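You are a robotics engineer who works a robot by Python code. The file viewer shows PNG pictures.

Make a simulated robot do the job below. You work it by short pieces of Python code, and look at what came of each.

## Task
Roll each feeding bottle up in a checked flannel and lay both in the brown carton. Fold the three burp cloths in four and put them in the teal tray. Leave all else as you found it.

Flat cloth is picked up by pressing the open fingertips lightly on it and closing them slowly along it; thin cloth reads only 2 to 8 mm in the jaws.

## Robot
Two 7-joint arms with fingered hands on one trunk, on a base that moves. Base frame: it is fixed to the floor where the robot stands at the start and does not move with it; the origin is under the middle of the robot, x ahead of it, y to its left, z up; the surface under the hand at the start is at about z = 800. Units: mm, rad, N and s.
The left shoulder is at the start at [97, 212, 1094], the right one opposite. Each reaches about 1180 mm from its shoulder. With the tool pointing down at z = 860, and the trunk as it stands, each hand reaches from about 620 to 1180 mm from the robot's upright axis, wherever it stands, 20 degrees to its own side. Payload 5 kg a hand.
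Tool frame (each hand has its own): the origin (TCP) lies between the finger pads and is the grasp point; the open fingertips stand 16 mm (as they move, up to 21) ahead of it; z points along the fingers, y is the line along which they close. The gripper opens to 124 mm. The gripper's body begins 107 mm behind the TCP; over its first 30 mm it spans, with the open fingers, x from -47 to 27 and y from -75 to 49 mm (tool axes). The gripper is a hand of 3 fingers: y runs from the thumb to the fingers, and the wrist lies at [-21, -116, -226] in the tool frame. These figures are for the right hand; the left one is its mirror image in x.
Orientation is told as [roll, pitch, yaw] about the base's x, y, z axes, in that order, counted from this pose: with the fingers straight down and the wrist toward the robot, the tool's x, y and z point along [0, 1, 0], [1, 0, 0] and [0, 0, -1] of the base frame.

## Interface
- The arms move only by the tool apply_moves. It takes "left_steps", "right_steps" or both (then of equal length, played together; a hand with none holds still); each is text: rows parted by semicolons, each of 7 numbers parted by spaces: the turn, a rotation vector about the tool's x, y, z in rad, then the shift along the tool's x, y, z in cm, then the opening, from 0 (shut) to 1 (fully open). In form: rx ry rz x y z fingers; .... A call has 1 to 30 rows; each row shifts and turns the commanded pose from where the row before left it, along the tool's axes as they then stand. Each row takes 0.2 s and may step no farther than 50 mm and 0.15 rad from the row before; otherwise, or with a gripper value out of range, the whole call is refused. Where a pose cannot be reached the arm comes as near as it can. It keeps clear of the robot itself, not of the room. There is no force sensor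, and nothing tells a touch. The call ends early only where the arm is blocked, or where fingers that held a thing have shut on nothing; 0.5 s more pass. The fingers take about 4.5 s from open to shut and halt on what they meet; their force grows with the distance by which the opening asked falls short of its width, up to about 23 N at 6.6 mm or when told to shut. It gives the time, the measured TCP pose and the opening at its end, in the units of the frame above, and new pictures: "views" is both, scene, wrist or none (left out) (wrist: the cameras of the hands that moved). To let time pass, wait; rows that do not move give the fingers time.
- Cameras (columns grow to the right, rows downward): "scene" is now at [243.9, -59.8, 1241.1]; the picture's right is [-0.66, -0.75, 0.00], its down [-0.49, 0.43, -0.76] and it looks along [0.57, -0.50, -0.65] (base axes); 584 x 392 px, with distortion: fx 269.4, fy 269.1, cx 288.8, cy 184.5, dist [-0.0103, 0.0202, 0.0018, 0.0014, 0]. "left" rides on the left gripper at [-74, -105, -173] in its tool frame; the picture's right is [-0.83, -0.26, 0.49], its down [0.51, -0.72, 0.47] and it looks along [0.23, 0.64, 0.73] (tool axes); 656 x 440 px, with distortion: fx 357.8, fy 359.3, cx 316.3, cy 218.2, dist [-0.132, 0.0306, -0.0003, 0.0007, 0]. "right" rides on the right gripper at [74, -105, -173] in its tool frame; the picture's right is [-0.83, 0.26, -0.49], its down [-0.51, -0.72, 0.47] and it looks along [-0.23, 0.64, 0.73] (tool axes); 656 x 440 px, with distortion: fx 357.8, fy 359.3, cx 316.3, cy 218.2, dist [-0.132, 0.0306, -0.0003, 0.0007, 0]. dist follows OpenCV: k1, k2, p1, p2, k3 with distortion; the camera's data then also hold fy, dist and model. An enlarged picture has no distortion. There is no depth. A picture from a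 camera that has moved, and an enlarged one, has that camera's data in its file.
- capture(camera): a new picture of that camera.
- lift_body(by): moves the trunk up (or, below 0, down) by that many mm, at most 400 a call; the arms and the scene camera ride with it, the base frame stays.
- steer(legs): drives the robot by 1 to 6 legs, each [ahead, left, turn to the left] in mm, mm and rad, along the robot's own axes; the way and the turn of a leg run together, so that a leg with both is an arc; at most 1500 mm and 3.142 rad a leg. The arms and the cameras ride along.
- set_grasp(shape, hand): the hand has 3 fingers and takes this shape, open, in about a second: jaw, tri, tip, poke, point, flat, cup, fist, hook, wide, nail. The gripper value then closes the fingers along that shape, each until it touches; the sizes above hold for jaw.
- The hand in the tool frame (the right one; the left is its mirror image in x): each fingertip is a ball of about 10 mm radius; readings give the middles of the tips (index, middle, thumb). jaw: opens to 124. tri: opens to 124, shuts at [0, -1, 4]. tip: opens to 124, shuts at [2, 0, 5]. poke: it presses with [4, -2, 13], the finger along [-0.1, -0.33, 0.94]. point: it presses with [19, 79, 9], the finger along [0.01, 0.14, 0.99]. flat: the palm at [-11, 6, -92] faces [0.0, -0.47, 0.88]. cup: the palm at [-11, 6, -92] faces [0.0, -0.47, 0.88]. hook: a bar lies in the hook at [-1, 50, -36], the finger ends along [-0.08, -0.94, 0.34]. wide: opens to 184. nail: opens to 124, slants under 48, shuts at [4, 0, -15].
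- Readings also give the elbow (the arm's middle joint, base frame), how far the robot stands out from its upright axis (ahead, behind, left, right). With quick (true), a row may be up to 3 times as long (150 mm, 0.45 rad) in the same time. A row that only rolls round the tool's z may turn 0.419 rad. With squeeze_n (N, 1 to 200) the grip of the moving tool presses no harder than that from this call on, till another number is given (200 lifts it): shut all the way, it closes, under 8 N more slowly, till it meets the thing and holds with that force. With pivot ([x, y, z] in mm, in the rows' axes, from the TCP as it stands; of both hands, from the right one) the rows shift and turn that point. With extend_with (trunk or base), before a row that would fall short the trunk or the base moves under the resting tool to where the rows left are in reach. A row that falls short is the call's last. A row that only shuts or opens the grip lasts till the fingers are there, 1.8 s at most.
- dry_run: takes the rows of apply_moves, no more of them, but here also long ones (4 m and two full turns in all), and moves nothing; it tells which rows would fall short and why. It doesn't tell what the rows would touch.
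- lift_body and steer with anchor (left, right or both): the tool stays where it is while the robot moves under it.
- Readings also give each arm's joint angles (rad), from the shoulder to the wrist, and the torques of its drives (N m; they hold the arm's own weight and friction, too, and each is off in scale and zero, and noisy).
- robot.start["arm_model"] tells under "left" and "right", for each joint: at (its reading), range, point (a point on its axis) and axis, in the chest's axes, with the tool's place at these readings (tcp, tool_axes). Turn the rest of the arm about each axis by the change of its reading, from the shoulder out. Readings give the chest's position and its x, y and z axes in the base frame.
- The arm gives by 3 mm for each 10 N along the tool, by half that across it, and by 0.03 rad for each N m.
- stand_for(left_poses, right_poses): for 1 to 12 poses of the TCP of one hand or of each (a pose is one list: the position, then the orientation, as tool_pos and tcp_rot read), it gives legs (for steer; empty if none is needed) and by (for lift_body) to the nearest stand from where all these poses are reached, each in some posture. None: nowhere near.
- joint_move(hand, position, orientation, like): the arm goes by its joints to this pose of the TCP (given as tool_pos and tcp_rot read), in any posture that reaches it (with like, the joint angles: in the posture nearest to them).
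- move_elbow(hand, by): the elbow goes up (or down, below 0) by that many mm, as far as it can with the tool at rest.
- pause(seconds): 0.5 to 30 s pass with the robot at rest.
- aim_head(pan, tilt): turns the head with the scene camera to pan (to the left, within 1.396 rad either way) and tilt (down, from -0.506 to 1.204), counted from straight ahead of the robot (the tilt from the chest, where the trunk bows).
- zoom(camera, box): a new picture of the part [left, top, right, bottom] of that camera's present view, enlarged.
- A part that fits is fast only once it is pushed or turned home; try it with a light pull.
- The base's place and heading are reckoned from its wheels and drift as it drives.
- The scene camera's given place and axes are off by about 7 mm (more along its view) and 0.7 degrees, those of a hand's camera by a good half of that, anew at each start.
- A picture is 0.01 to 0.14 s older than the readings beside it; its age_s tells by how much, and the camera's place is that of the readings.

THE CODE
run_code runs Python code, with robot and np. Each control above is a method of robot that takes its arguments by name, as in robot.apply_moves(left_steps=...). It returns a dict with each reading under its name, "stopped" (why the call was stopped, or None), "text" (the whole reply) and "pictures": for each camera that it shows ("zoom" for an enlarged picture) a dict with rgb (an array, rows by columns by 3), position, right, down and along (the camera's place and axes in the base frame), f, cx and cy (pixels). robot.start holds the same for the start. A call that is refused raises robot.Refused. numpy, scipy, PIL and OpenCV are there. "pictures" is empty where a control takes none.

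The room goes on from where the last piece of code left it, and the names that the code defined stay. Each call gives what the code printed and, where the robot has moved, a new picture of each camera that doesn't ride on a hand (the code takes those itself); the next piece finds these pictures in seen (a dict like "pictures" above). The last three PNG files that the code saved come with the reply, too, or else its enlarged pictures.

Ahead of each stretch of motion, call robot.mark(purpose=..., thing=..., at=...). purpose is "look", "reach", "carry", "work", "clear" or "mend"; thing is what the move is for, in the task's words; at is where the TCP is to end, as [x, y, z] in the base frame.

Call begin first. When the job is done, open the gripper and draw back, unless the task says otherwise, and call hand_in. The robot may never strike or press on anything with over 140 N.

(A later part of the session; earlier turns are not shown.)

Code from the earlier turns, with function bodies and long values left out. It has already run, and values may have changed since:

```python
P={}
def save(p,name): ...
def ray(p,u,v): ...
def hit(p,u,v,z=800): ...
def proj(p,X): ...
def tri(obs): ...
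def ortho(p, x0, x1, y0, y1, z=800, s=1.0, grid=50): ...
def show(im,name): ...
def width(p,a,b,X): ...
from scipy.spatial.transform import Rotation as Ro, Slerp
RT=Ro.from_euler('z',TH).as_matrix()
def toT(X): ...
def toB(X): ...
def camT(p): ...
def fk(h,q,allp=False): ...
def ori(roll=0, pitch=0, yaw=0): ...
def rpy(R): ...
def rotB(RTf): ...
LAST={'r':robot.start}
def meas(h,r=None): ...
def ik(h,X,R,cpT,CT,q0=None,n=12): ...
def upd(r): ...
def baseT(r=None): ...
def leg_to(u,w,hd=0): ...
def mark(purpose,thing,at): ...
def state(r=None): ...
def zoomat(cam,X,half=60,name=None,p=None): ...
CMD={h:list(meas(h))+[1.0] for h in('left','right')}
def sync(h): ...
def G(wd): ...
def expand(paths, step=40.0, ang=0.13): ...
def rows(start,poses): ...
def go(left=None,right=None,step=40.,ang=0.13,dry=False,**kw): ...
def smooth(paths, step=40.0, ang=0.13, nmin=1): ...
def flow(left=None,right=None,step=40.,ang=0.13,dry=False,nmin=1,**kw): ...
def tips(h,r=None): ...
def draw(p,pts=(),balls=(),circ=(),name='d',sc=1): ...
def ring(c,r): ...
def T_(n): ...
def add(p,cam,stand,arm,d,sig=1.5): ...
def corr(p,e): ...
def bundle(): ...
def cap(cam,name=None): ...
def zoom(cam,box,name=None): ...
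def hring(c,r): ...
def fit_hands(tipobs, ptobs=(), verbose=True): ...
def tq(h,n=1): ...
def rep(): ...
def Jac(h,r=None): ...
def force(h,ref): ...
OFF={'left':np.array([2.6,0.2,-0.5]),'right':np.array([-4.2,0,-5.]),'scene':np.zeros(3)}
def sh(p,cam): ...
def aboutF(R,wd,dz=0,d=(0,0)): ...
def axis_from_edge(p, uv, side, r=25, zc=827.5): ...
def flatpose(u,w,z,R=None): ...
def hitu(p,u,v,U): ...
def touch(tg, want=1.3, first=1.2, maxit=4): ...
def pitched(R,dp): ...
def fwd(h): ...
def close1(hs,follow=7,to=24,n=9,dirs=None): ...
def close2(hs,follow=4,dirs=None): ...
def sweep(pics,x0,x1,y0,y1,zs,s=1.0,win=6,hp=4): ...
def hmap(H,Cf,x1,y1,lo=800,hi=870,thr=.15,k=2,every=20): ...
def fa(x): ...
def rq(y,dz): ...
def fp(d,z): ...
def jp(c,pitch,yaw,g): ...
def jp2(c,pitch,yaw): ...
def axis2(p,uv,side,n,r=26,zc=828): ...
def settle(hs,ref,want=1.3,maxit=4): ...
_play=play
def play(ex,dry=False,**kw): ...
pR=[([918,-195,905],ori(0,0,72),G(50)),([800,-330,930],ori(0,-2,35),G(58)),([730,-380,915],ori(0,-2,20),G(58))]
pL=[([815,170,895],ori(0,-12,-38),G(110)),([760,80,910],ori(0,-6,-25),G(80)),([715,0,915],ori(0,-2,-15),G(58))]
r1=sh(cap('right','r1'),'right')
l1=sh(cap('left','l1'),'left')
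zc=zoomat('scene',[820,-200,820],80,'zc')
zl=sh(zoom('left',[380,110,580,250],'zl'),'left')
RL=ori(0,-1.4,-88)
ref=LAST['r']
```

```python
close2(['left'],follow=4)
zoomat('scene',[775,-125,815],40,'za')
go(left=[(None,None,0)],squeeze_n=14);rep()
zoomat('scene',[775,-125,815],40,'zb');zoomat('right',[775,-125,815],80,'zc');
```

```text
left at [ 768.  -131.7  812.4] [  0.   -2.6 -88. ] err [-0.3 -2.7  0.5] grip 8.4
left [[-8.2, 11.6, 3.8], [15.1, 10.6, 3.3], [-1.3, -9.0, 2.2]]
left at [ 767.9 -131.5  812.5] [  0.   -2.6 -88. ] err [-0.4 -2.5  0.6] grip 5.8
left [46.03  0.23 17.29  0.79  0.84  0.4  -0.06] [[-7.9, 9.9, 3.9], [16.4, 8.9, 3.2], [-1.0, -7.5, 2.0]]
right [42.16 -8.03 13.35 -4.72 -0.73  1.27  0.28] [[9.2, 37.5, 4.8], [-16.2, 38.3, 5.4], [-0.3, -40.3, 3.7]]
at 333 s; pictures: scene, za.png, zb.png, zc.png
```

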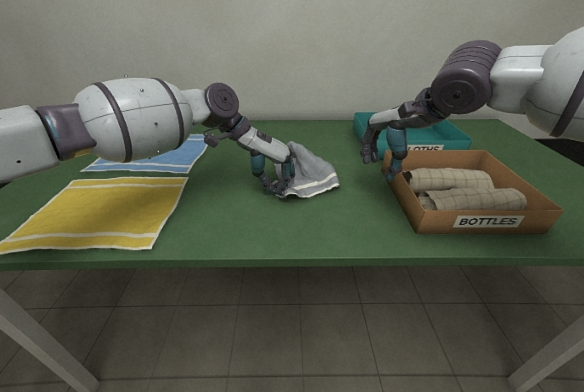

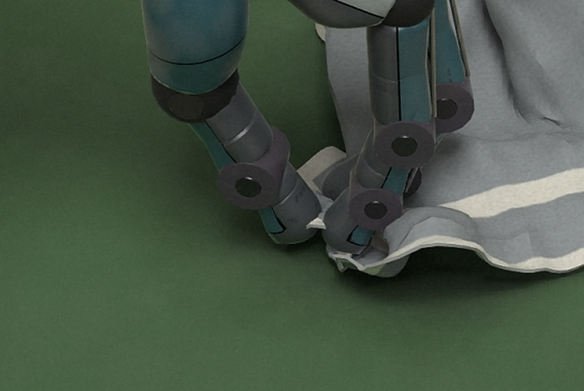

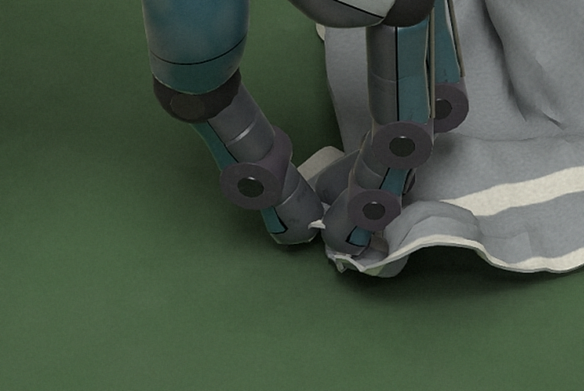

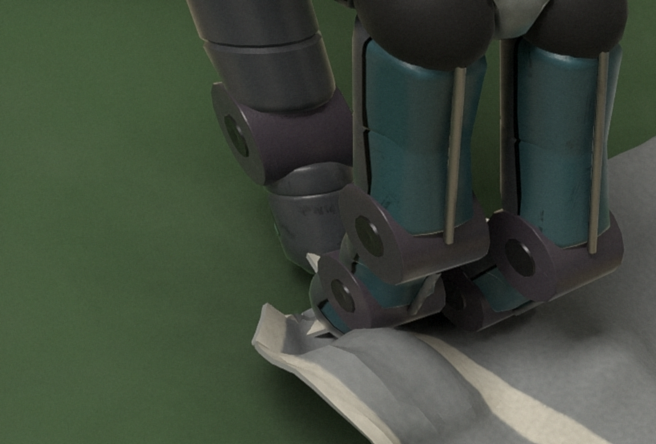

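```python
mark('work','grey burp cloth',[800,-110,1230])
flow(left=[([772,-130,850],None,0),([790,-135,950],ori(0,-6,-70),0)],step=20);print(LAST['r']['left_grip_width'])
zoomat('scene',[790,-170,880],70,'za')
flow(left=[([805,-135,1090],ori(-6,-12,-55),0),([800,-120,1225],ori(-12,-20,-45),0)],step=35)
r=upd(robot.aim_head(pan=0.0,tilt=0.35))
zoomat('scene',[800,-130,1020],150,'zc');cap('right','r1');
```

```text
left at [ 788.5 -138.2  950.2] [  0.3  -6.1 -70.3] err [-1.5 -3.2  0.2] grip 5.5
5.5
left at [ 798.7 -123.6 1225.1] [-12.  -20.  -45.3] err [-1.3 -3.6  0.1] grip 5.2
at 342 s; pictures: scene, za.png, zc.png, r1.png
```

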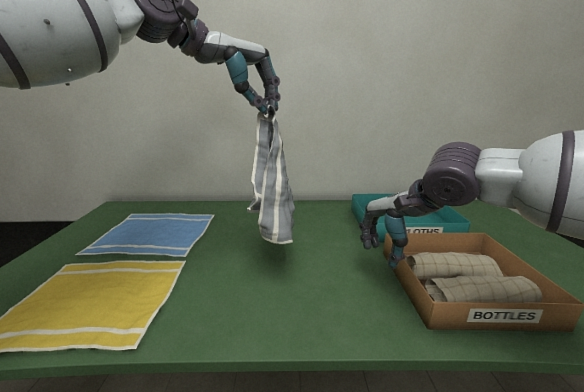

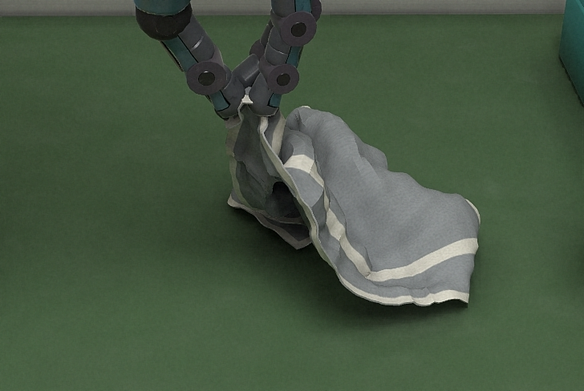

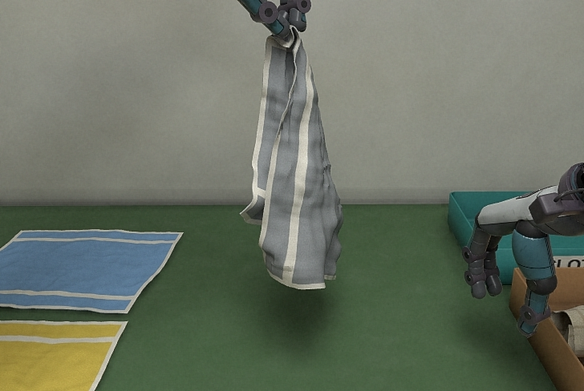

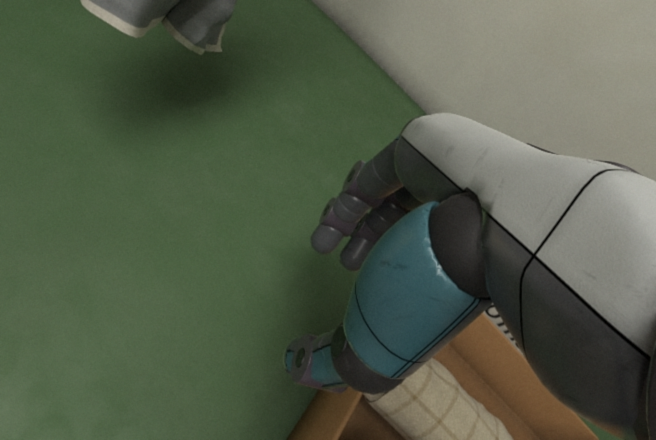

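```python
def hs_(a,dn=0):
    a=np.radians(a);d=np.radians(dn);z=np.array([np.cos(a)*np.cos(d),np.sin(a)*np.cos(d),-np.sin(d)]);y=np.array([np.sin(a),-np.cos(a),0]);return np.array([np.cross(y,z),y,z]).T
cpT=toT(LAST['r']['chest position']);CT=RT.T@np.array(LAST['r']['chest axes']).T
for a in(0,20,40,60):
    o=ik('right',[800,-130,950],hs_(a,10),cpT,CT,LAST['r']['right_joint angles'],n=1);print(a,round(o[0][0],2),round(o[0][1],2),o[0][2])
for y in(45,65,85,105):
    o=ik('left',[830,-100,1240],Ro.from_euler('xyz',[-10,-15,0],degrees=True).as_matrix()@ori(0,0,y),cpT,CT,LAST['r']['left_joint angles'],n=1);print(y,round(o[0][0],2),round(o[0][1],2),o[0][2])
zc=zoomat('scene',[800,-130,960],70,'zc');r1=sh(P['r1'],'right');zoom('right',[50,0,280,120],'zr');
```

```text
0 0.0 0.12 [ 1.52  0.07 -1.03  1.63 -0.7  -1.89  2.65]
20 0.0 0.21 [ 1.66  0.33 -1.22  1.82 -0.34 -1.67  2.79]
40 0.0 0.31 [ 1.6   0.49 -1.13  1.91 -0.22 -1.25  2.69]
60 0.0 0.48 [ 1.58  0.61 -1.06  1.88  0.03 -0.79  2.52]
45 0.0 0.24 [ 2.72  0.43 -1.66  1.35  1.27 -1.61  1.72]
65 0.0 0.2 [ 2.77  0.33 -1.75  1.21  1.4  -1.74  1.97]
85 0.0 0.14 [ 2.79  0.22 -1.83  1.02  1.55 -1.87  2.19]
105 0.0 0.0 [ 2.76  0.12 -1.86  0.78  1.68 -2.01  2.38]
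at 343 s; pictures: zc.png, zr.png
```

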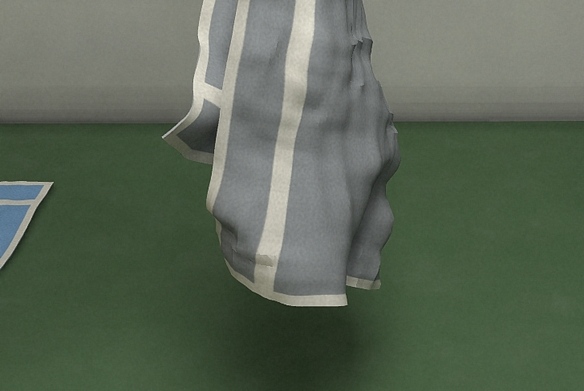

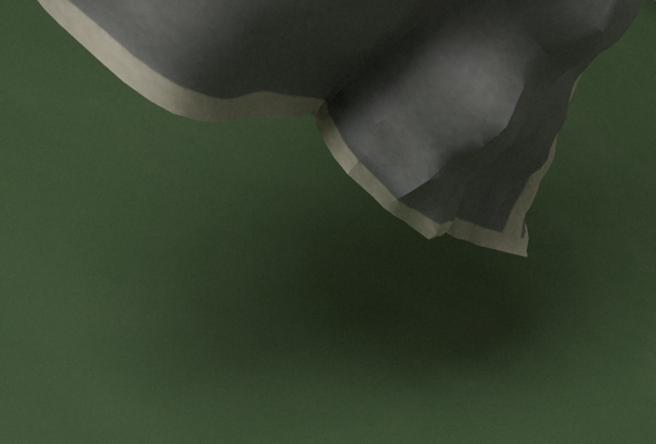

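```python
RLh=Ro.from_euler('xyz',[-10,-15,0],degrees=True).as_matrix()@ori(0,0,62)
mark('reach','second corner of the grey burp cloth',[700,-190,940])
pL=[([815,-110,1232],Ro.from_euler('xyz',[-10,-17,0],degrees=True).as_matrix()@ori(0,0,8),0),([830,-100,1238],RLh,0)]
Ra=hs_(28,15)
mid=Slerp([0,1],Ro.from_matrix([CMD['right'][1],Ra]))(.5).as_matrix()
pR=[([700,-320,945],mid,G(50)),([680,-220,950],Ra,G(46))]
flow(left=pL,right=pR,step=30,ang=.14);state()
r=upd(robot.pause(seconds=1.0))
zc=zoomat('scene',[810,-130,960],80,'zc');r1=sh(cap('right','r1'),'right');l1=cap('left','l1')
```

```text
left at [ 829.8 -102.6 1237.2] [-17.9   1.2  60.5] err [-0.2 -2.6 -0.8] grip 5.2
right at [ 680.3 -220.8  950.8] [ 75.    0.  -61.9] err [ 0.3 -0.8  0.8] grip 47.0
left [ 829.8 -102.6 1237.2] [-17.9   1.2  60.5] grip 5.2 jaw q [ 2.67  0.35 -1.57  1.24  1.23 -1.82  1.92] elbow [ 426.  166. 1307.]
right [ 680.3 -220.8  950.8] [ 75.    0.  -61.9] grip 47.0 jaw q [ 1.76  0.68 -1.39  2.26 -0.12 -1.72  2.87] elbow [ 372. -661.  940.]
t 347.3 base (array([ -86.99, -169.36]), np.float64(-0.004402838989451652)) chest [  -3. -173. 1109.]
at 351 s; pictures: scene, zc.png, r1.png, l1.png
```

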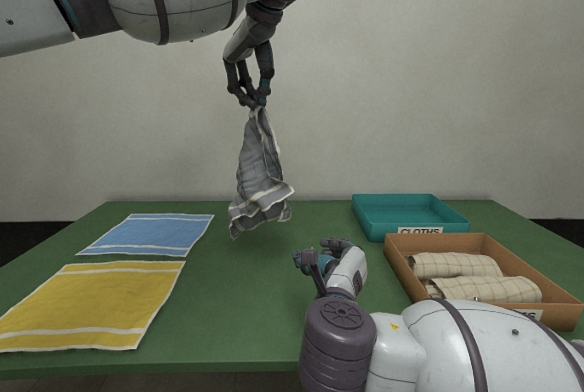

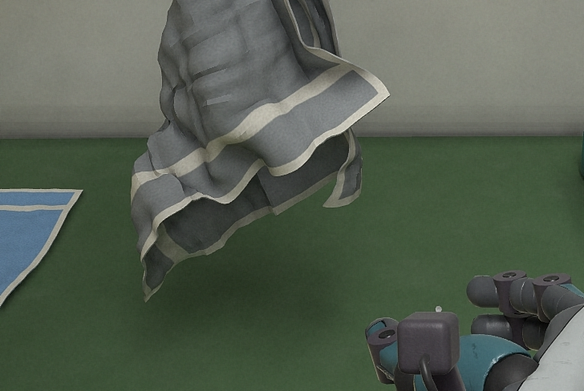

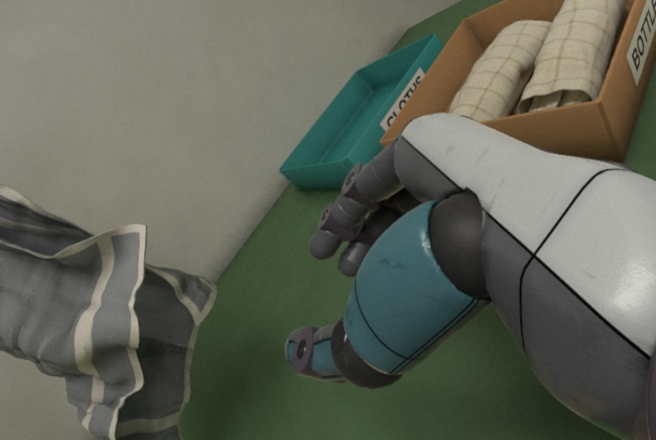

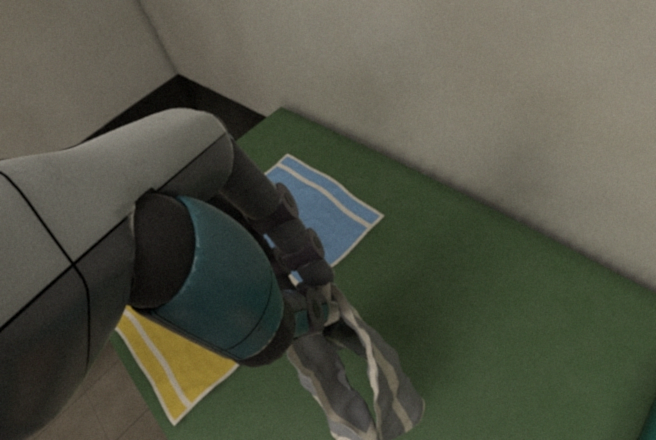

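```python
zr=sh(zoom('right',[40,190,290,400],'zr'),'right');zs=zoom('scene',[255,170,315,235],'zs');zoom('left',[270,270,480,440],'zl');
```

```text
at 351 s; pictures: zr.png, zs.png, zl.png
```

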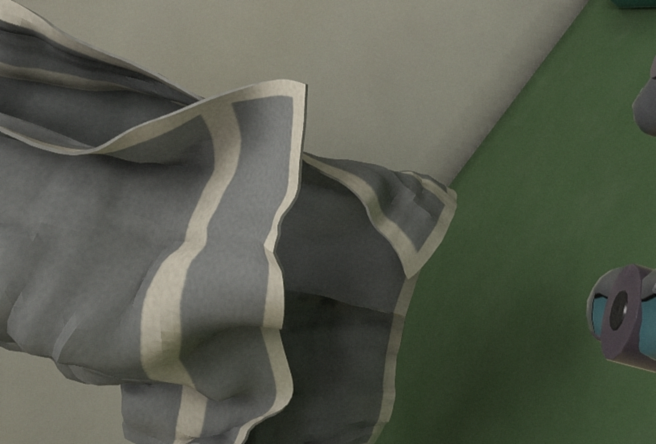

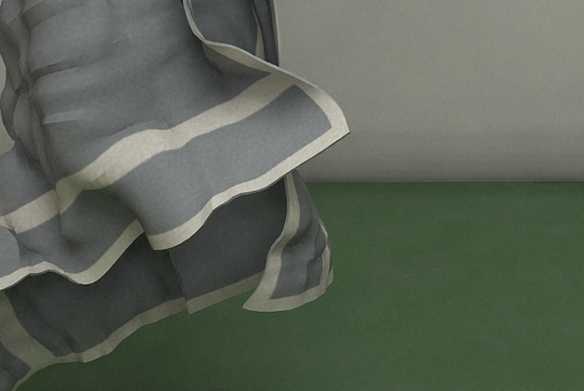

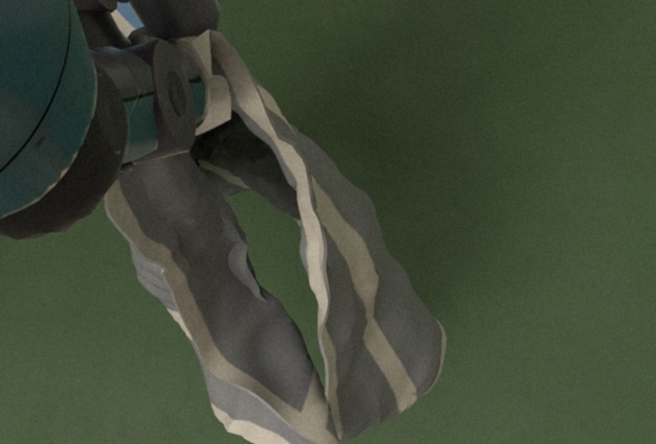

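```python
zs=P['zs']
D=tri([(zs,349,131),(zr,305,83)]);Ds=tri([(zs,283,70),(zr,222,95)]);Dl=tri([(zs,214,207),(zr,268,247)]);Di=tri([(zs,165,146),(zr,192,247)]);Bc=tri([(zs,243,309),(zr,408,278)]);Bb=tri([(zs,331,275),(zr,455,197)]);Dk=tri([(zs,205,40),(zr,97,151)])
for n,v in zip('D Ds Dl Di Dk B Bb'.split(),(D,Ds,Dl,Di,Dk,Bc,Bb)): print(n,v)
Pn=np.array([D[0],Ds[0],Dl[0],Di[0]]);nD=np.linalg.svd(Pn-Pn.mean(0))[2][2];print(nD,(Pn-Pn.mean(0))@nD)
```

```text
D (array([ 791.55, -183.88, 1035.75]), [0.6, 0.6])
Ds (array([ 813.63, -159.46, 1054.12]), [1.3, 1.3])
Dl (array([ 773.23, -130.71, 1010.74]), [1.0, 1.0])
Di (array([ 797.31, -111.19, 1027.43]), [0.2, 0.2])
Dk (array([ 791.34, -127.28, 1073.33]), [1.3, 1.3])
B (array([ 803.3 , -139.84,  949.75]), [1.4, 1.4])
Bb (array([ 868.32, -176.5 ,  932.42]), [2.7, 2.7])
[ 0.68 -0.14 -0.72] [ 0.76 -0.81 -0.81  0.86]
at 351 s; pictures: none, as the robot has not moved
```

```python
def unit(v): v=np.array(v,float);return v/np.linalg.norm(v)
es=unit(Ds[0]-D[0]);el=unit(Dl[0]-D[0]);yD=unit(nD);zD=unit(el+0.25*es);zD=unit(zD-yD*(zD@yD));RD=np.array([np.cross(yD,zD),yD,zD]).T
gD=D[0]+es*22+el*20-zD*4.5-OFF['right'];print(gD,RD,rpy(RD))
preD=gD-zD*55
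mid=Slerp([0,1],Ro.from_matrix([CMD['right'][1],RD]))(.55).as_matrix()
mark('reach','second corner of the grey burp cloth',gD)
flow(right=[([735,-270,1030],mid,G(38)),(preD,RD,G(32))],step=28,ang=.14);state()
zc=zoomat('scene',[810,-170,1030],55,'zc');zr=sh(zoom('right',[150,170,450,430],'zr'),'right')
tp=tips('right')+OFF['right'];draw(zc,pts=[D[0],gD+OFF['right']+zD*4.5],balls=tp,name='d1');draw(zr,pts=[D[0],gD+OFF['right']+zD*4.5],balls=tp,name='d2')
```

```text
[ 803.21 -156.63 1044.64] [[ 0.72  0.68 -0.12]
 [ 0.28 -0.14  0.95]
 [ 0.63 -0.72 -0.29]] [ 65.33  46.21 -11.26]
right at [ 810.1 -207.3 1060.6] [ 65.1  46.2 -11.2] err [0.4 1.6 0.1] grip 33.3
left [ 830.  -102.8 1237.5] [-18.1   1.7  60.5] grip 5.2 jaw q [ 2.66  0.35 -1.56  1.24  1.24 -1.82  1.92] elbow [ 427.  167. 1307.]
right [ 810.1 -207.3 1060.6] [ 65.1  46.2 -11.2] grip 33.3 jaw q [ 1.94  0.62 -0.93  1.44  1.63 -1.25  1.71] elbow [ 410. -640. 1016.]
t 353.5 base (array([ -86.99, -169.36]), np.float64(-0.004402838989451652)) chest [  -3. -173. 1109.]
at 354 s; pictures: scene, zr.png, d1.png, d2.png
```

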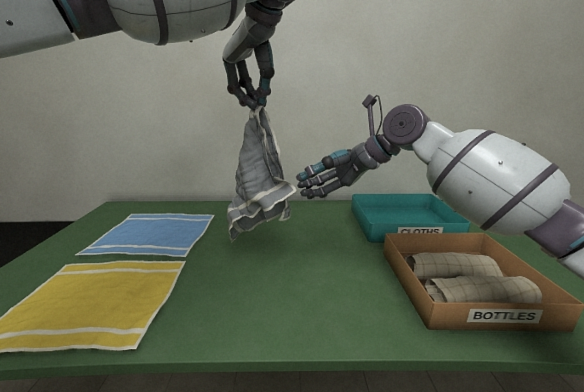

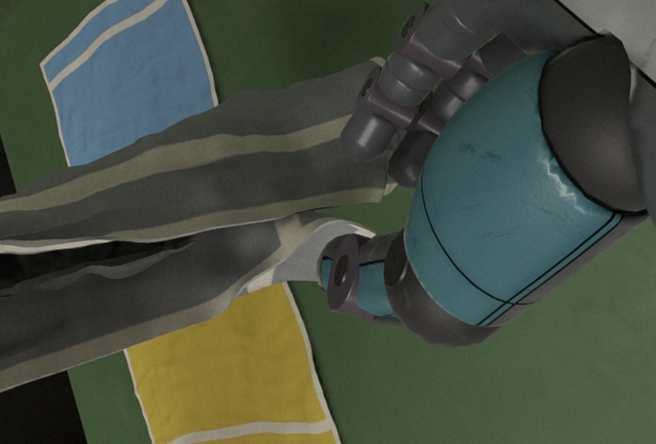

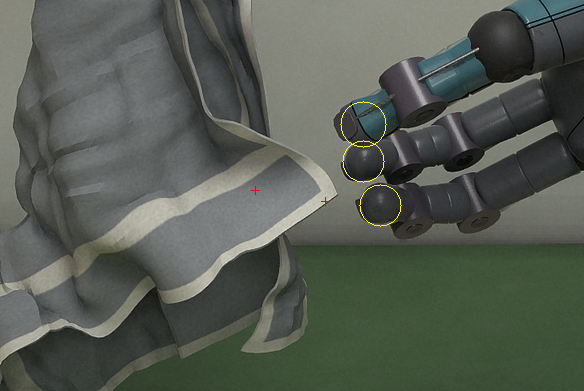

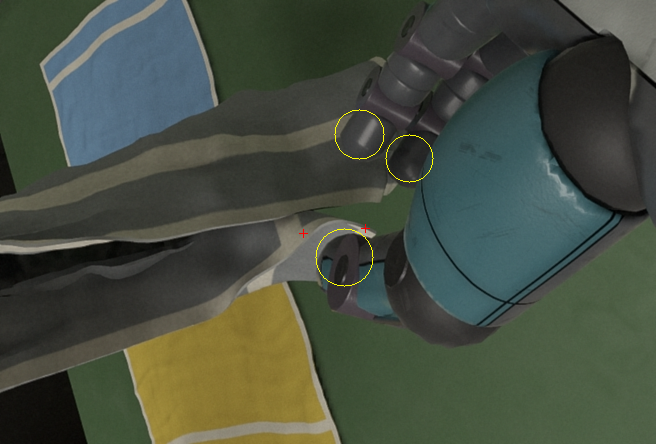

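```python
gD2=gD+[0,-4,0]
go(right=[(gD2,RD,G(30))],step=14)
za=zoomat('scene',[810,-170,1030],55,'za')
go(right=[(None,None,0)],squeeze_n=14);rep()
zc=zoomat('scene',[810,-170,1030],55,'zc');zr=zoom('right',[150,170,450,430],'zr')
```

```text
right at [ 802.8 -160.2 1045.6] [ 65.1  46.2 -11.2] err [-0.4  0.5  1. ] grip 30.2
right at [ 802.7 -160.1 1045.5] [ 65.1  46.2 -11.2] err [-0.5  0.5  0.9] grip 0.0
left [46.33 -0.13 15.19 -4.09 -1.46  0.28 -0.07] [[-8.4, 10.5, 4.1], [15.7, 7.3, 1.5], [1.8, -7.2, 1.7]]
right [51.79  3.36 11.78  6.55  0.39  1.83 -0.08] [[9.2, 5.6, 6.4], [-14.5, 2.4, 4.8], [0.3, -10.6, 4.2]]
at 361 s; pictures: scene, za.png, zc.png, zr.png
```

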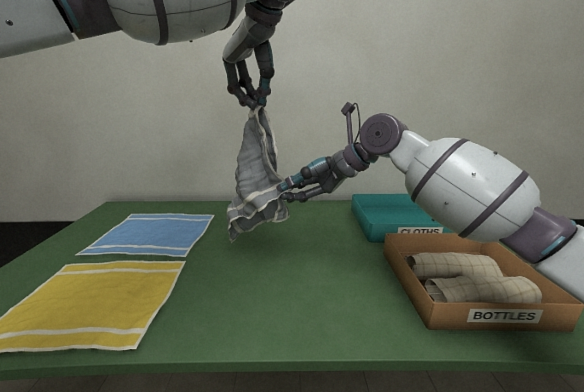

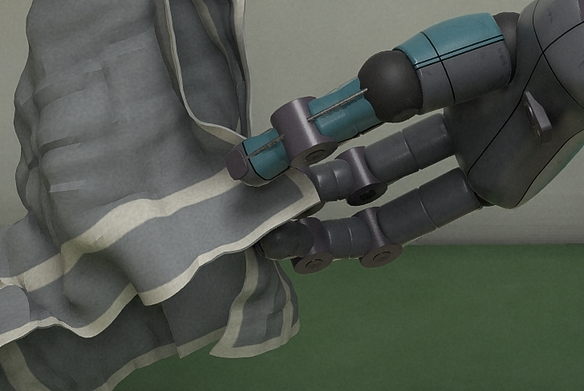

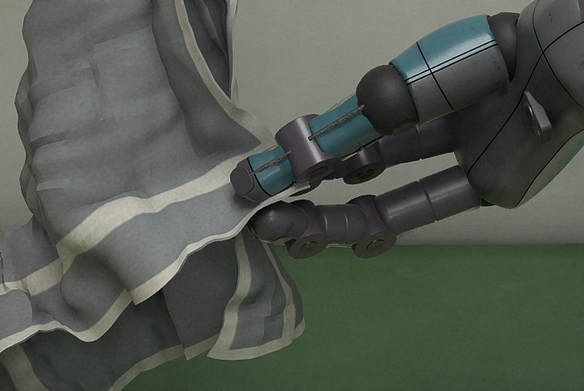

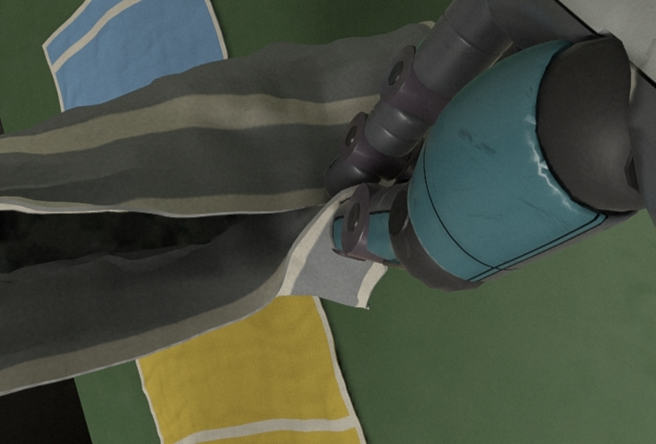

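```python
mark('work','grey burp cloth',[840,-280,1170])
Rr=Ro.from_euler('xyz',[15,-12,0],degrees=True).as_matrix()@ori(0,0,10)
sl=Slerp([0,1],Ro.from_matrix([RD,Rr]))
flow(left=[([830,-95,1232],None,0)],right=[([812,-215,1070],sl(.3).as_matrix(),0)],step=15)
zc=zoomat('scene',[820,-170,1070],110,'zc');zr=zoom('right',[150,170,450,430],'zr')
```

```text
left at [ 829.2  -98.6 1232.3] [-18.1   1.6  60.5] err [-0.8 -3.6  0.3] grip 5.2
right at [ 811.5 -215.2 1071.2] [ 49.4  26.5 -10.7] err [-0.5 -0.2  1.2] grip 0.0
at 364 s; pictures: scene, zc.png, zr.png
```

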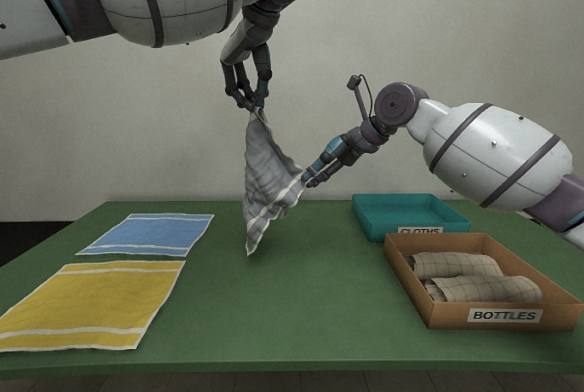

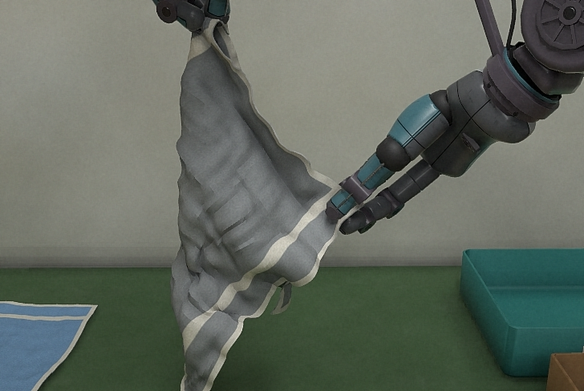

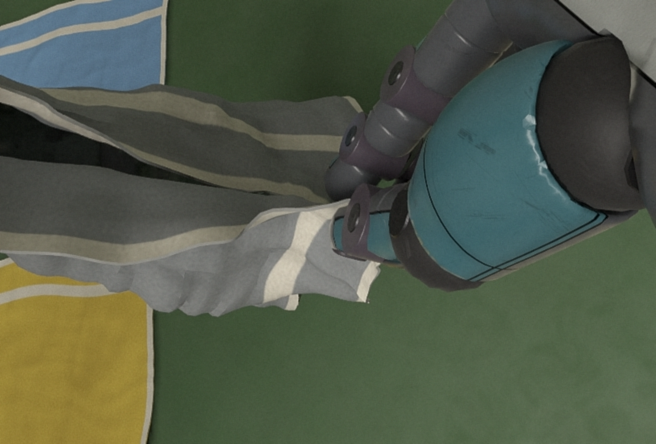

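```python
RLh2=Ro.from_euler('xyz',[-12,-18,0],degrees=True).as_matrix()@ori(0,0,80)
flow(left=[([835,-80,1210],None,0),([840,-70,1185],RLh2,0)],right=[([825,-265,1125],sl(.7).as_matrix(),0),([845,-283,1188],Rr,0)],step=18)
r=upd(robot.pause(seconds=0.5));state()
zc=zoomat('scene',[840,-170,1030],140,'zc');cap('right','r1');cap('left','l1');
```

```text
left at [ 838.8  -73.  1185.3] [-19.7   7.9  76.4] err [-1.2 -3.   0.3] grip 5.2
right at [ 844.6 -282.3 1189.4] [ 12.5 -14.6  10. ] err [-0.4  0.7  1.4] grip 0.0
left [ 838.8  -73.  1185.2] [-19.7   7.9  76.3] grip 5.2 jaw q [ 2.59  0.37 -1.56  1.23  1.25 -1.89  2.19] elbow [ 438.  177. 1276.]
right [ 844.8 -282.  1189. ] [ 12.6 -14.5   9.9] grip 0.0 jaw q [ 2.27  0.63 -1.09  1.46  1.2  -1.25  0.68] elbow [ 415. -642. 1145.]
t 367.9 base (array([ -86.99, -169.36]), np.float64(-0.004402838989451652)) chest [  -2. -173. 1109.]
at 368 s; pictures: scene, zc.png, r1.png, l1.png
```

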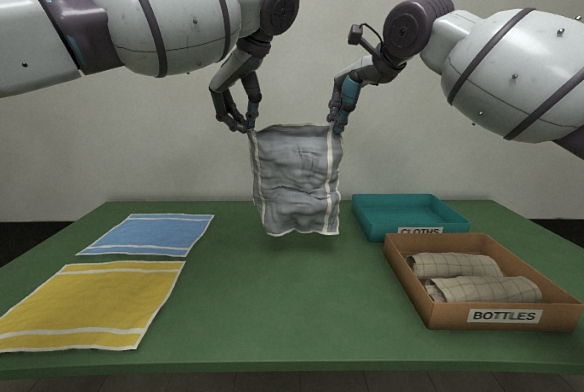

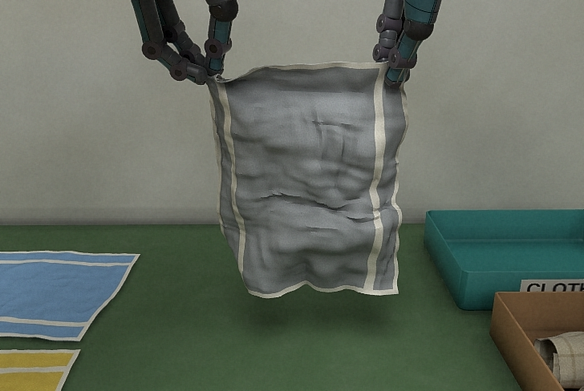

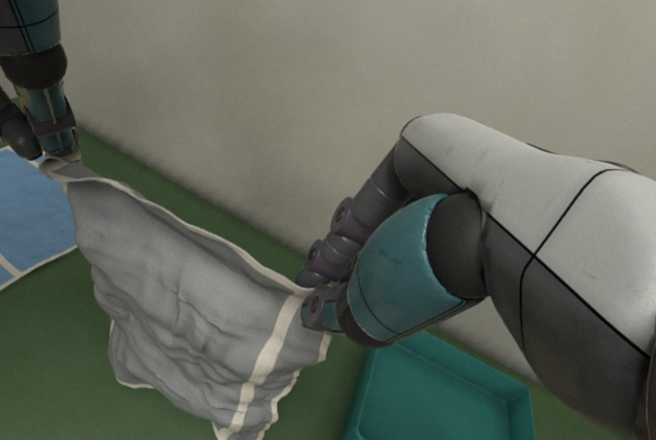

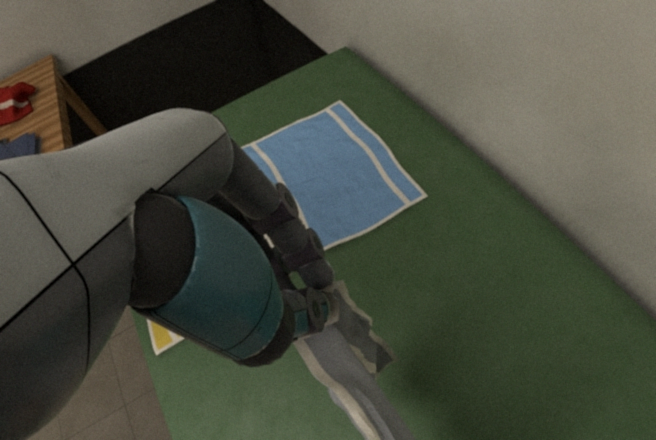

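```python
zoom('left',[0,50,120,170],'zl')
def tl(roll,pitch,yaw): return Ro.from_euler('xyz',[roll,pitch,0],degrees=True).as_matrix()@ori(0,0,yaw)
pL=[([935,-62,1150],tl(-12,-22,72),0),([915,-62,1095],tl(-10,-20,72),0),([825,-62,995],tl(-10,-12,72),0),([735,-62,910],tl(-10,-6,72),0),([665,-62,850],tl(-10,-3,72),0)]
pR=[([942,-276,1154],tl(12,-18,10),0),([922,-276,1099],tl(10,-18,10),0),([832,-276,999],tl(8,-12,10),0),([742,-276,915],tl(6,-8,10),0),([672,-276,856],tl(5,-6,10),0)]
flow(left=pL,right=pR,step=28,dry=True)
mark('work','grey burp cloth',[672,-276,856])
flow(left=pL,right=pR,step=28);state()
r=upd(robot.aim_head(pan=0.0,tilt=0.6))
zc=zoomat('scene',[820,-170,810],90,'zc');cap('right','r1');
```

```text
23 rows: every row is in reach
left fingertips at the last pose, as now bent (base frame): [[631.0, -251.0, 845.0], [609.0, -239.0, 845.0], [613.0, -258.0, 850.0]]
right fingertips at the last pose, as now bent (base frame): [[570.0, -450.0, 853.0], [565.0, -474.0, 851.0], [553.0, -458.0, 852.0]]
left at [663.8 -64.2 850.2] [-6.2  8.3 71.3] err [-1.2 -2.2  0.2] grip 5.2
right at [ 671.5 -277.5  856.9] [ 3.8 -6.8 10.2] err [-0.5 -1.5  0.9] grip 0.0
left [663.8 -64.2 850.2] [-6.2  8.3 71.3] grip 5.2 jaw q [ 2.29  0.61 -1.71  1.88  1.24 -1.82  2.52] elbow [ 428.  281. 1129.]
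right [ 671.5 -277.5  856.9] [ 3.8 -6.8 10.2] grip 0.0 jaw q [ 1.9   0.87 -1.29  2.08  0.81 -1.24  1.07] elbow [ 336. -728. 1010.]
t 373.5 base (array([ -86.89, -169.33]), np.float64(-0.004402838989451652)) chest [  -3. -173. 1108.]
at 375 s; pictures: scene, zl.png, zc.png, r1.png
```

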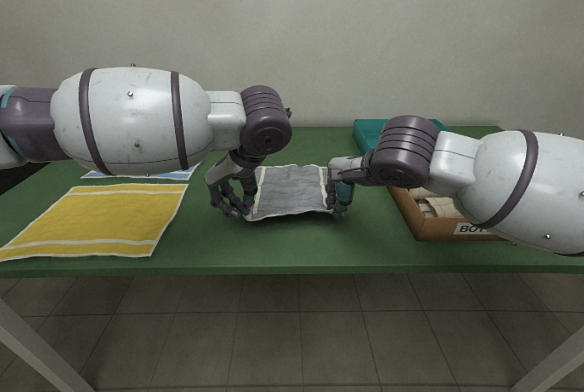

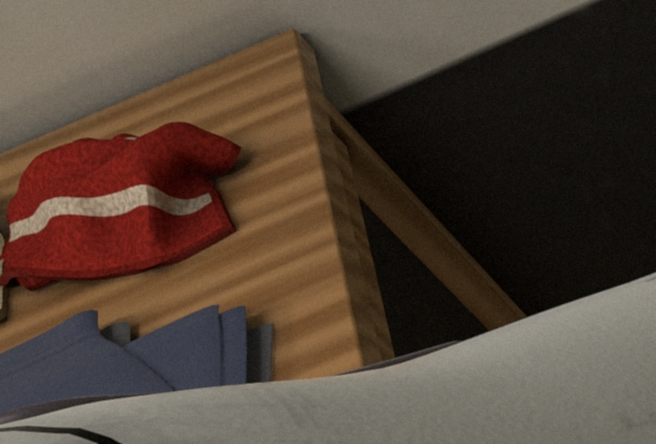

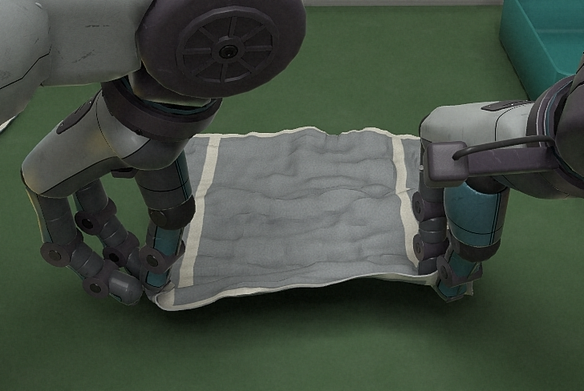

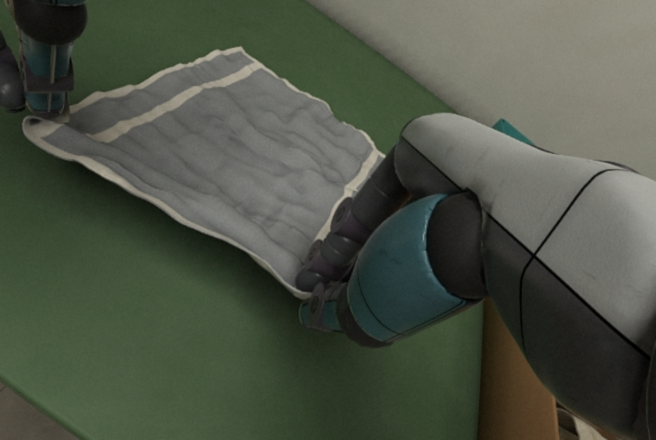

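```python
r1=sh(P['r1'],'right');zc=P['zc']
print('FL',hit(r1,241,47,806),'far stripe L',hit(r1,258,65,806),hit(zc,215,134,806),'far stripe R',hit(r1,378,152,806),hit(zc,395,135,806),'mid',hit(zc,300,128,806))
zr=sh(zoom('right',[10,30,420,320],'zr'),'right')
show(np.hstack([ortho(zr,620,1000,-340,0,z=806,s=1.5,grid=20),ortho(zc,620,1000,-340,0,z=806,s=1.5,grid=20)]),'h');cap('left','l1');
```

```text
FL [942.68 -57.38 806.  ] far stripe L [929.45 -92.32 806.  ] [938.3  -92.09 806.  ] far stripe R [ 929.43 -274.87  806.  ] [ 935.49 -271.4   806.  ] mid [ 949.79 -176.97  806.  ]
at 375 s; pictures: zr.png, h.png, l1.png
```

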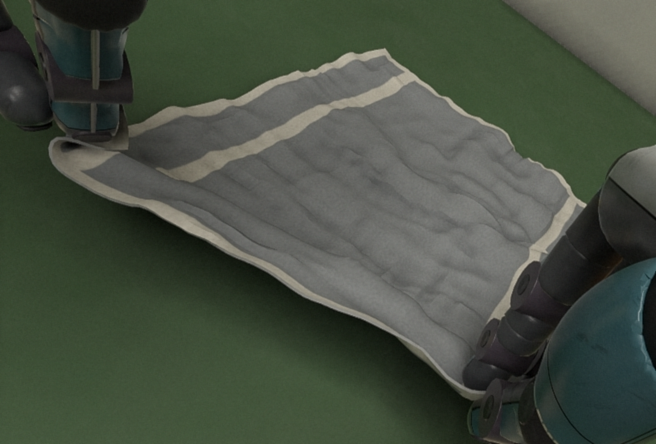

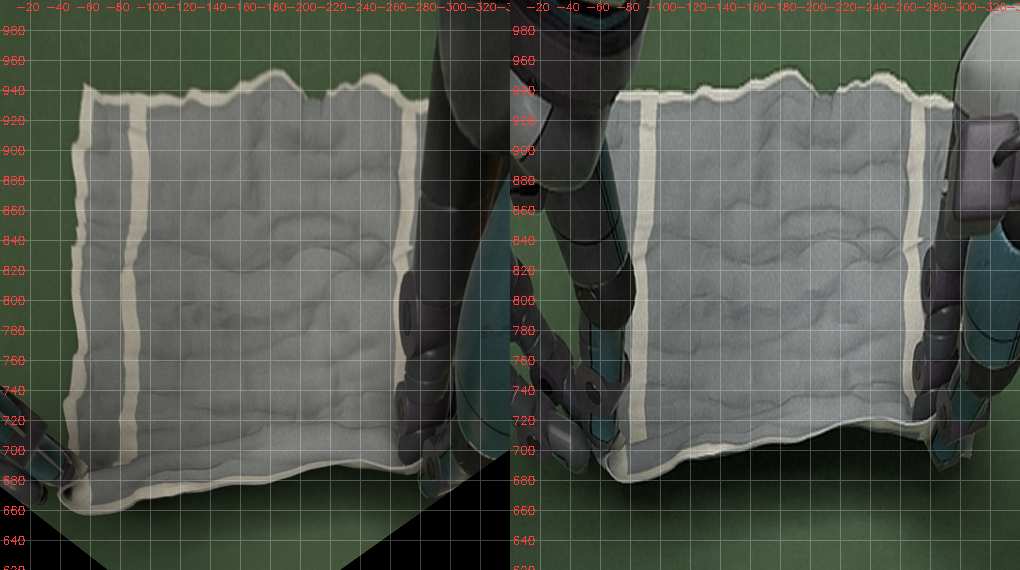

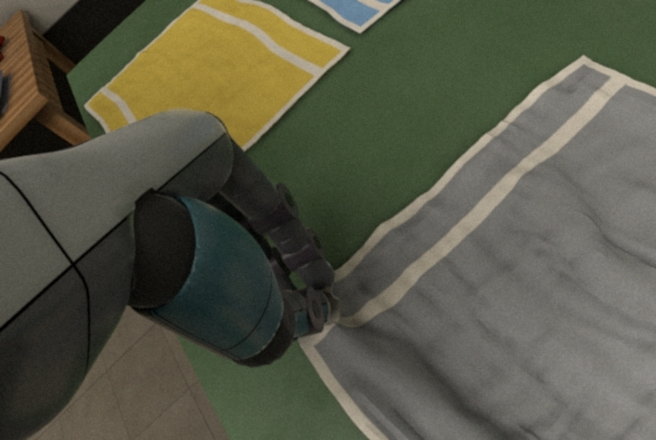

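```python
pL=[([695,-63,890],tl(-10,-3,72),0),([760,-63,925],tl(-10,-3,72),0),([835,-63,912],tl(-10,-2,72),0),([888,-63,872],tl(-10,0,72),0),([912,-63,840],tl(-10,2,72),0)]
pR=[([700,-277,896],tl(5,-2,10),0),([762,-278,931],tl(5,4,10),0),([835,-278,918],tl(5,10,10),0),([886,-278,878],tl(5,16,10),0),([910,-278,846],tl(5,20,10),0)]
mark('work','grey burp cloth',[912,-278,830])
flow(left=pL,right=pR,step=22)
zc=zoomat('scene',[850,-180,810],75,'zc');cap('right','r1');cap('left','l1');
```

```text
left at [912.  -65.5 839.4] [-1.3 10.2 71.9] err [ 0.  -2.5 -0.6] grip 5.2
right at [ 909.7 -279.   845.9] [ 8.4 18.9 10.6] err [-0.3 -1.  -0.1] grip 0.0
at 379 s; pictures: scene, zc.png, r1.png, l1.png
```

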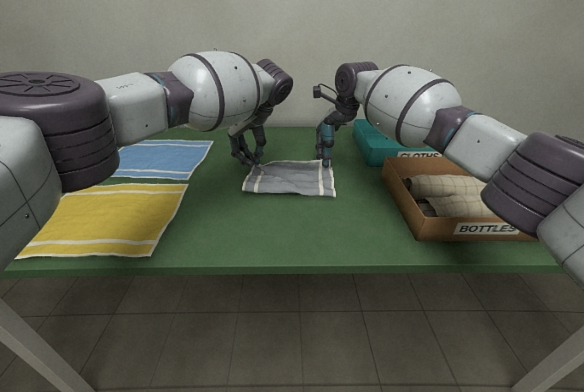

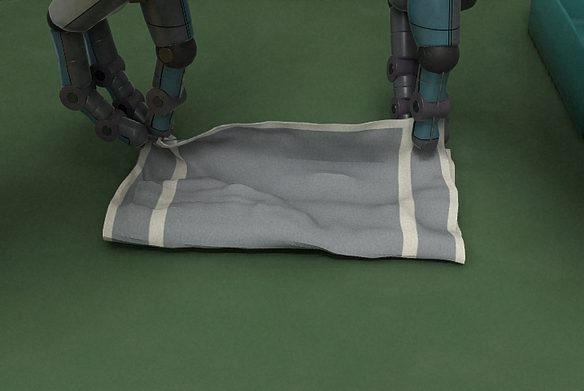

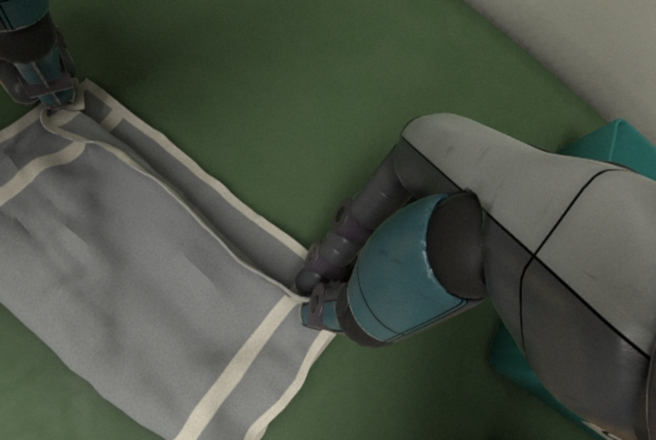

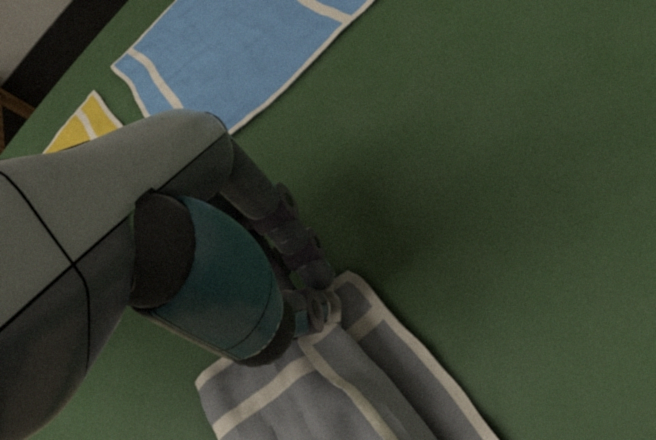

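```python
r1=sh(P['r1'],'right');l1=sh(P['l1'],'left');zc=P['zc']
print('FL',tri([(r1,87,79),(l1,347,270)]),'far edge',hit(r1,200,172,806),hit(r1,300,247,806),hit(l1,440,375,806))
print('top edge',tri([(r1,92,141),(zc,183,143),(l1,335,372)]),tri([(r1,292,295),(zc,408,120)]),'fold',hit(zc,103,240,808),hit(zc,465,263,808))
```

```text
FL (array([936.3 , -56.18, 805.2 ]), [0.5, 0.5]) far edge [ 929.62 -167.59  806.  ] [ 927.88 -255.48  806.  ] [ 934.92 -142.56  806.  ]
top edge (array([ 896.89, -101.62,  828.45]), [5.9, 9.6, 4.3]) (array([ 888.15, -265.01,  857.06]), [2.0, 2.0]) fold [800.29 -40.89 808.  ] [ 771.41 -298.12  808.  ]
at 379 s; pictures: none, as the robot has not moved
```

```python
flow(left=[([905,-62,824],None,0)],right=[([934,-278,831],None,0)],step=10)
zc=zoomat('scene',[850,-180,810],75,'zc');r1=sh(cap('right','r1'),'right');l1=sh(cap('left','l1'),'left');
```

```text
left at [904.3 -65.2 823.8] [-1.3 10.2 71.9] err [-0.7 -3.2 -0.2] grip 5.2
right at [ 933.4 -279.2  832.1] [ 8.3 18.9 10.5] err [-0.6 -1.2  1.1] grip 0.0
at 380 s; pictures: scene, zc.png, r1.png, l1.png
```

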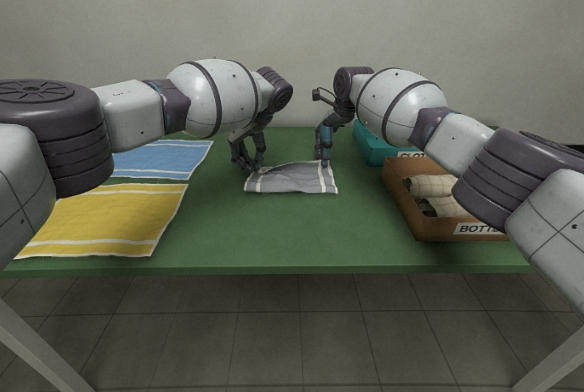

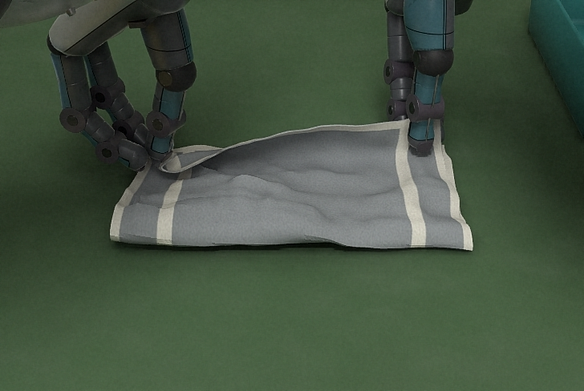

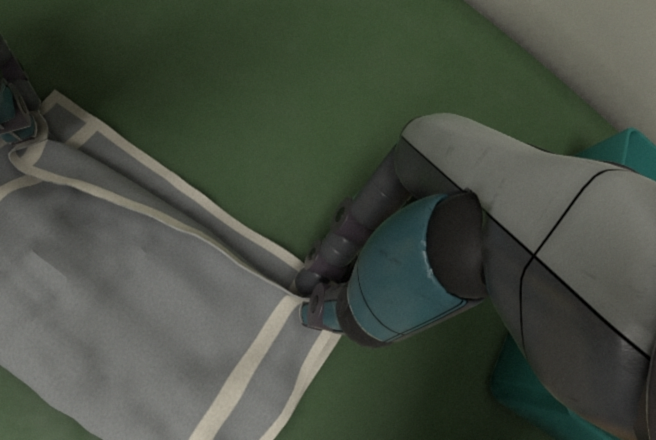

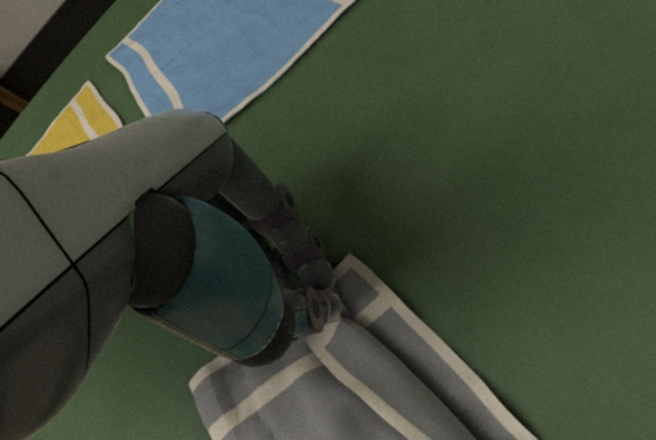

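```python
zc=P['zc'];print(hit(zc,110,240,808),hit(zc,473,249,808),tri([(r1,54,90),(l1,350,254)]))
mark('clear','grey burp cloth',[930,-320,900])
go(left=[([909,-58,825],None,G(24),5),(None,None,G(24))],right=[([938,-278,833],None,G(22),5),(None,None,G(22))],squeeze_n=14)
flow(left=[([925,-55,850],None,None),([915,-10,900],tl(-5,0,40),G(45)),([850,40,915],ori(0,-2,-20),G(56))],right=[([948,-282,858],None,None),([925,-320,905],tl(3,8,15),G(45)),([850,-380,920],ori(0,-2,25),G(56))],step=26,ang=.14)
zc=zoomat('scene',[850,-180,810],75,'zc');r1=sh(cap('right','r1'),'right');l1=sh(cap('left','l1'),'left');
```

```text
[800.37 -45.92 808.  ] [ 788.06 -306.33  808.  ] (array([937.15, -52.62, 798.72]), [1.7, 1.7])
left at [908.5 -60.6 824.3] [-1.3 10.2 71.9] err [-0.5 -2.6 -0.7] grip 20.6
right at [ 937.5 -278.7  833.6] [ 8.4 18.9 10.6] err [-0.5 -0.7  0.6] grip 23.2
left at [849.7  38.  915.2] [  0.1  -2.2 -20. ] err [-0.3 -2.   0.2] grip 54.2
right at [ 849.  -380.6  921.2] [-0.2 -2.1 25.2] err [-1.  -0.6  1.2] grip 55.4
at 385 s; pictures: scene, zc.png, r1.png, l1.png
```

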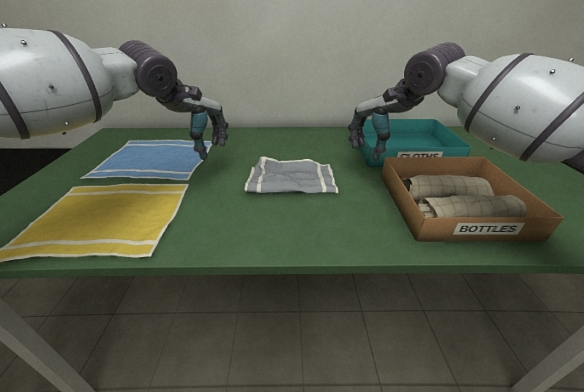

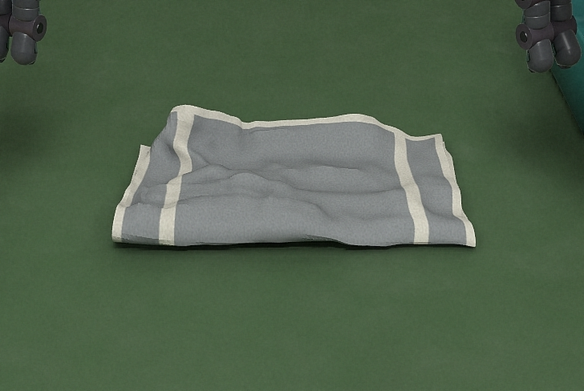

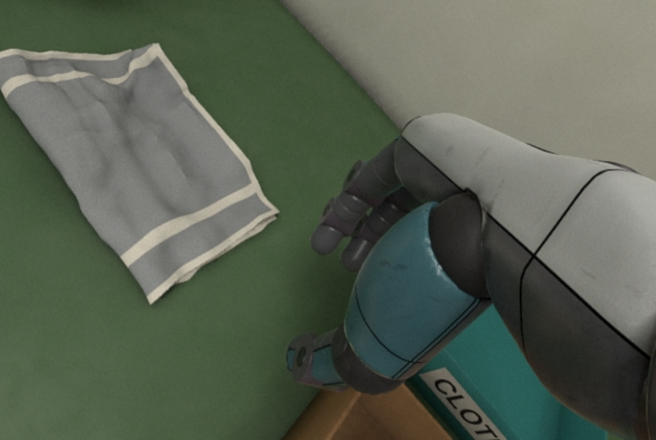

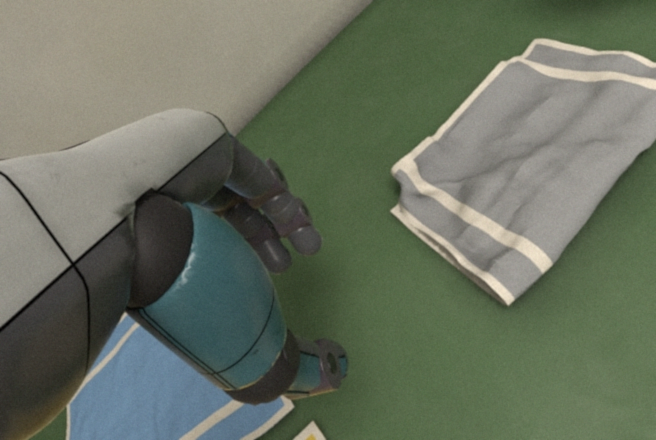

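```python
zl=sh(zoom('left',[360,120,540,260],'zl'),'left');zr=sh(zoom('right',[60,10,220,130],'zr'),'right');zr2=sh(zoom('right',[120,160,310,320],'zr2'),'right')
```

```text
at 385 s; pictures: zl.png, zr.png, zr2.png
```

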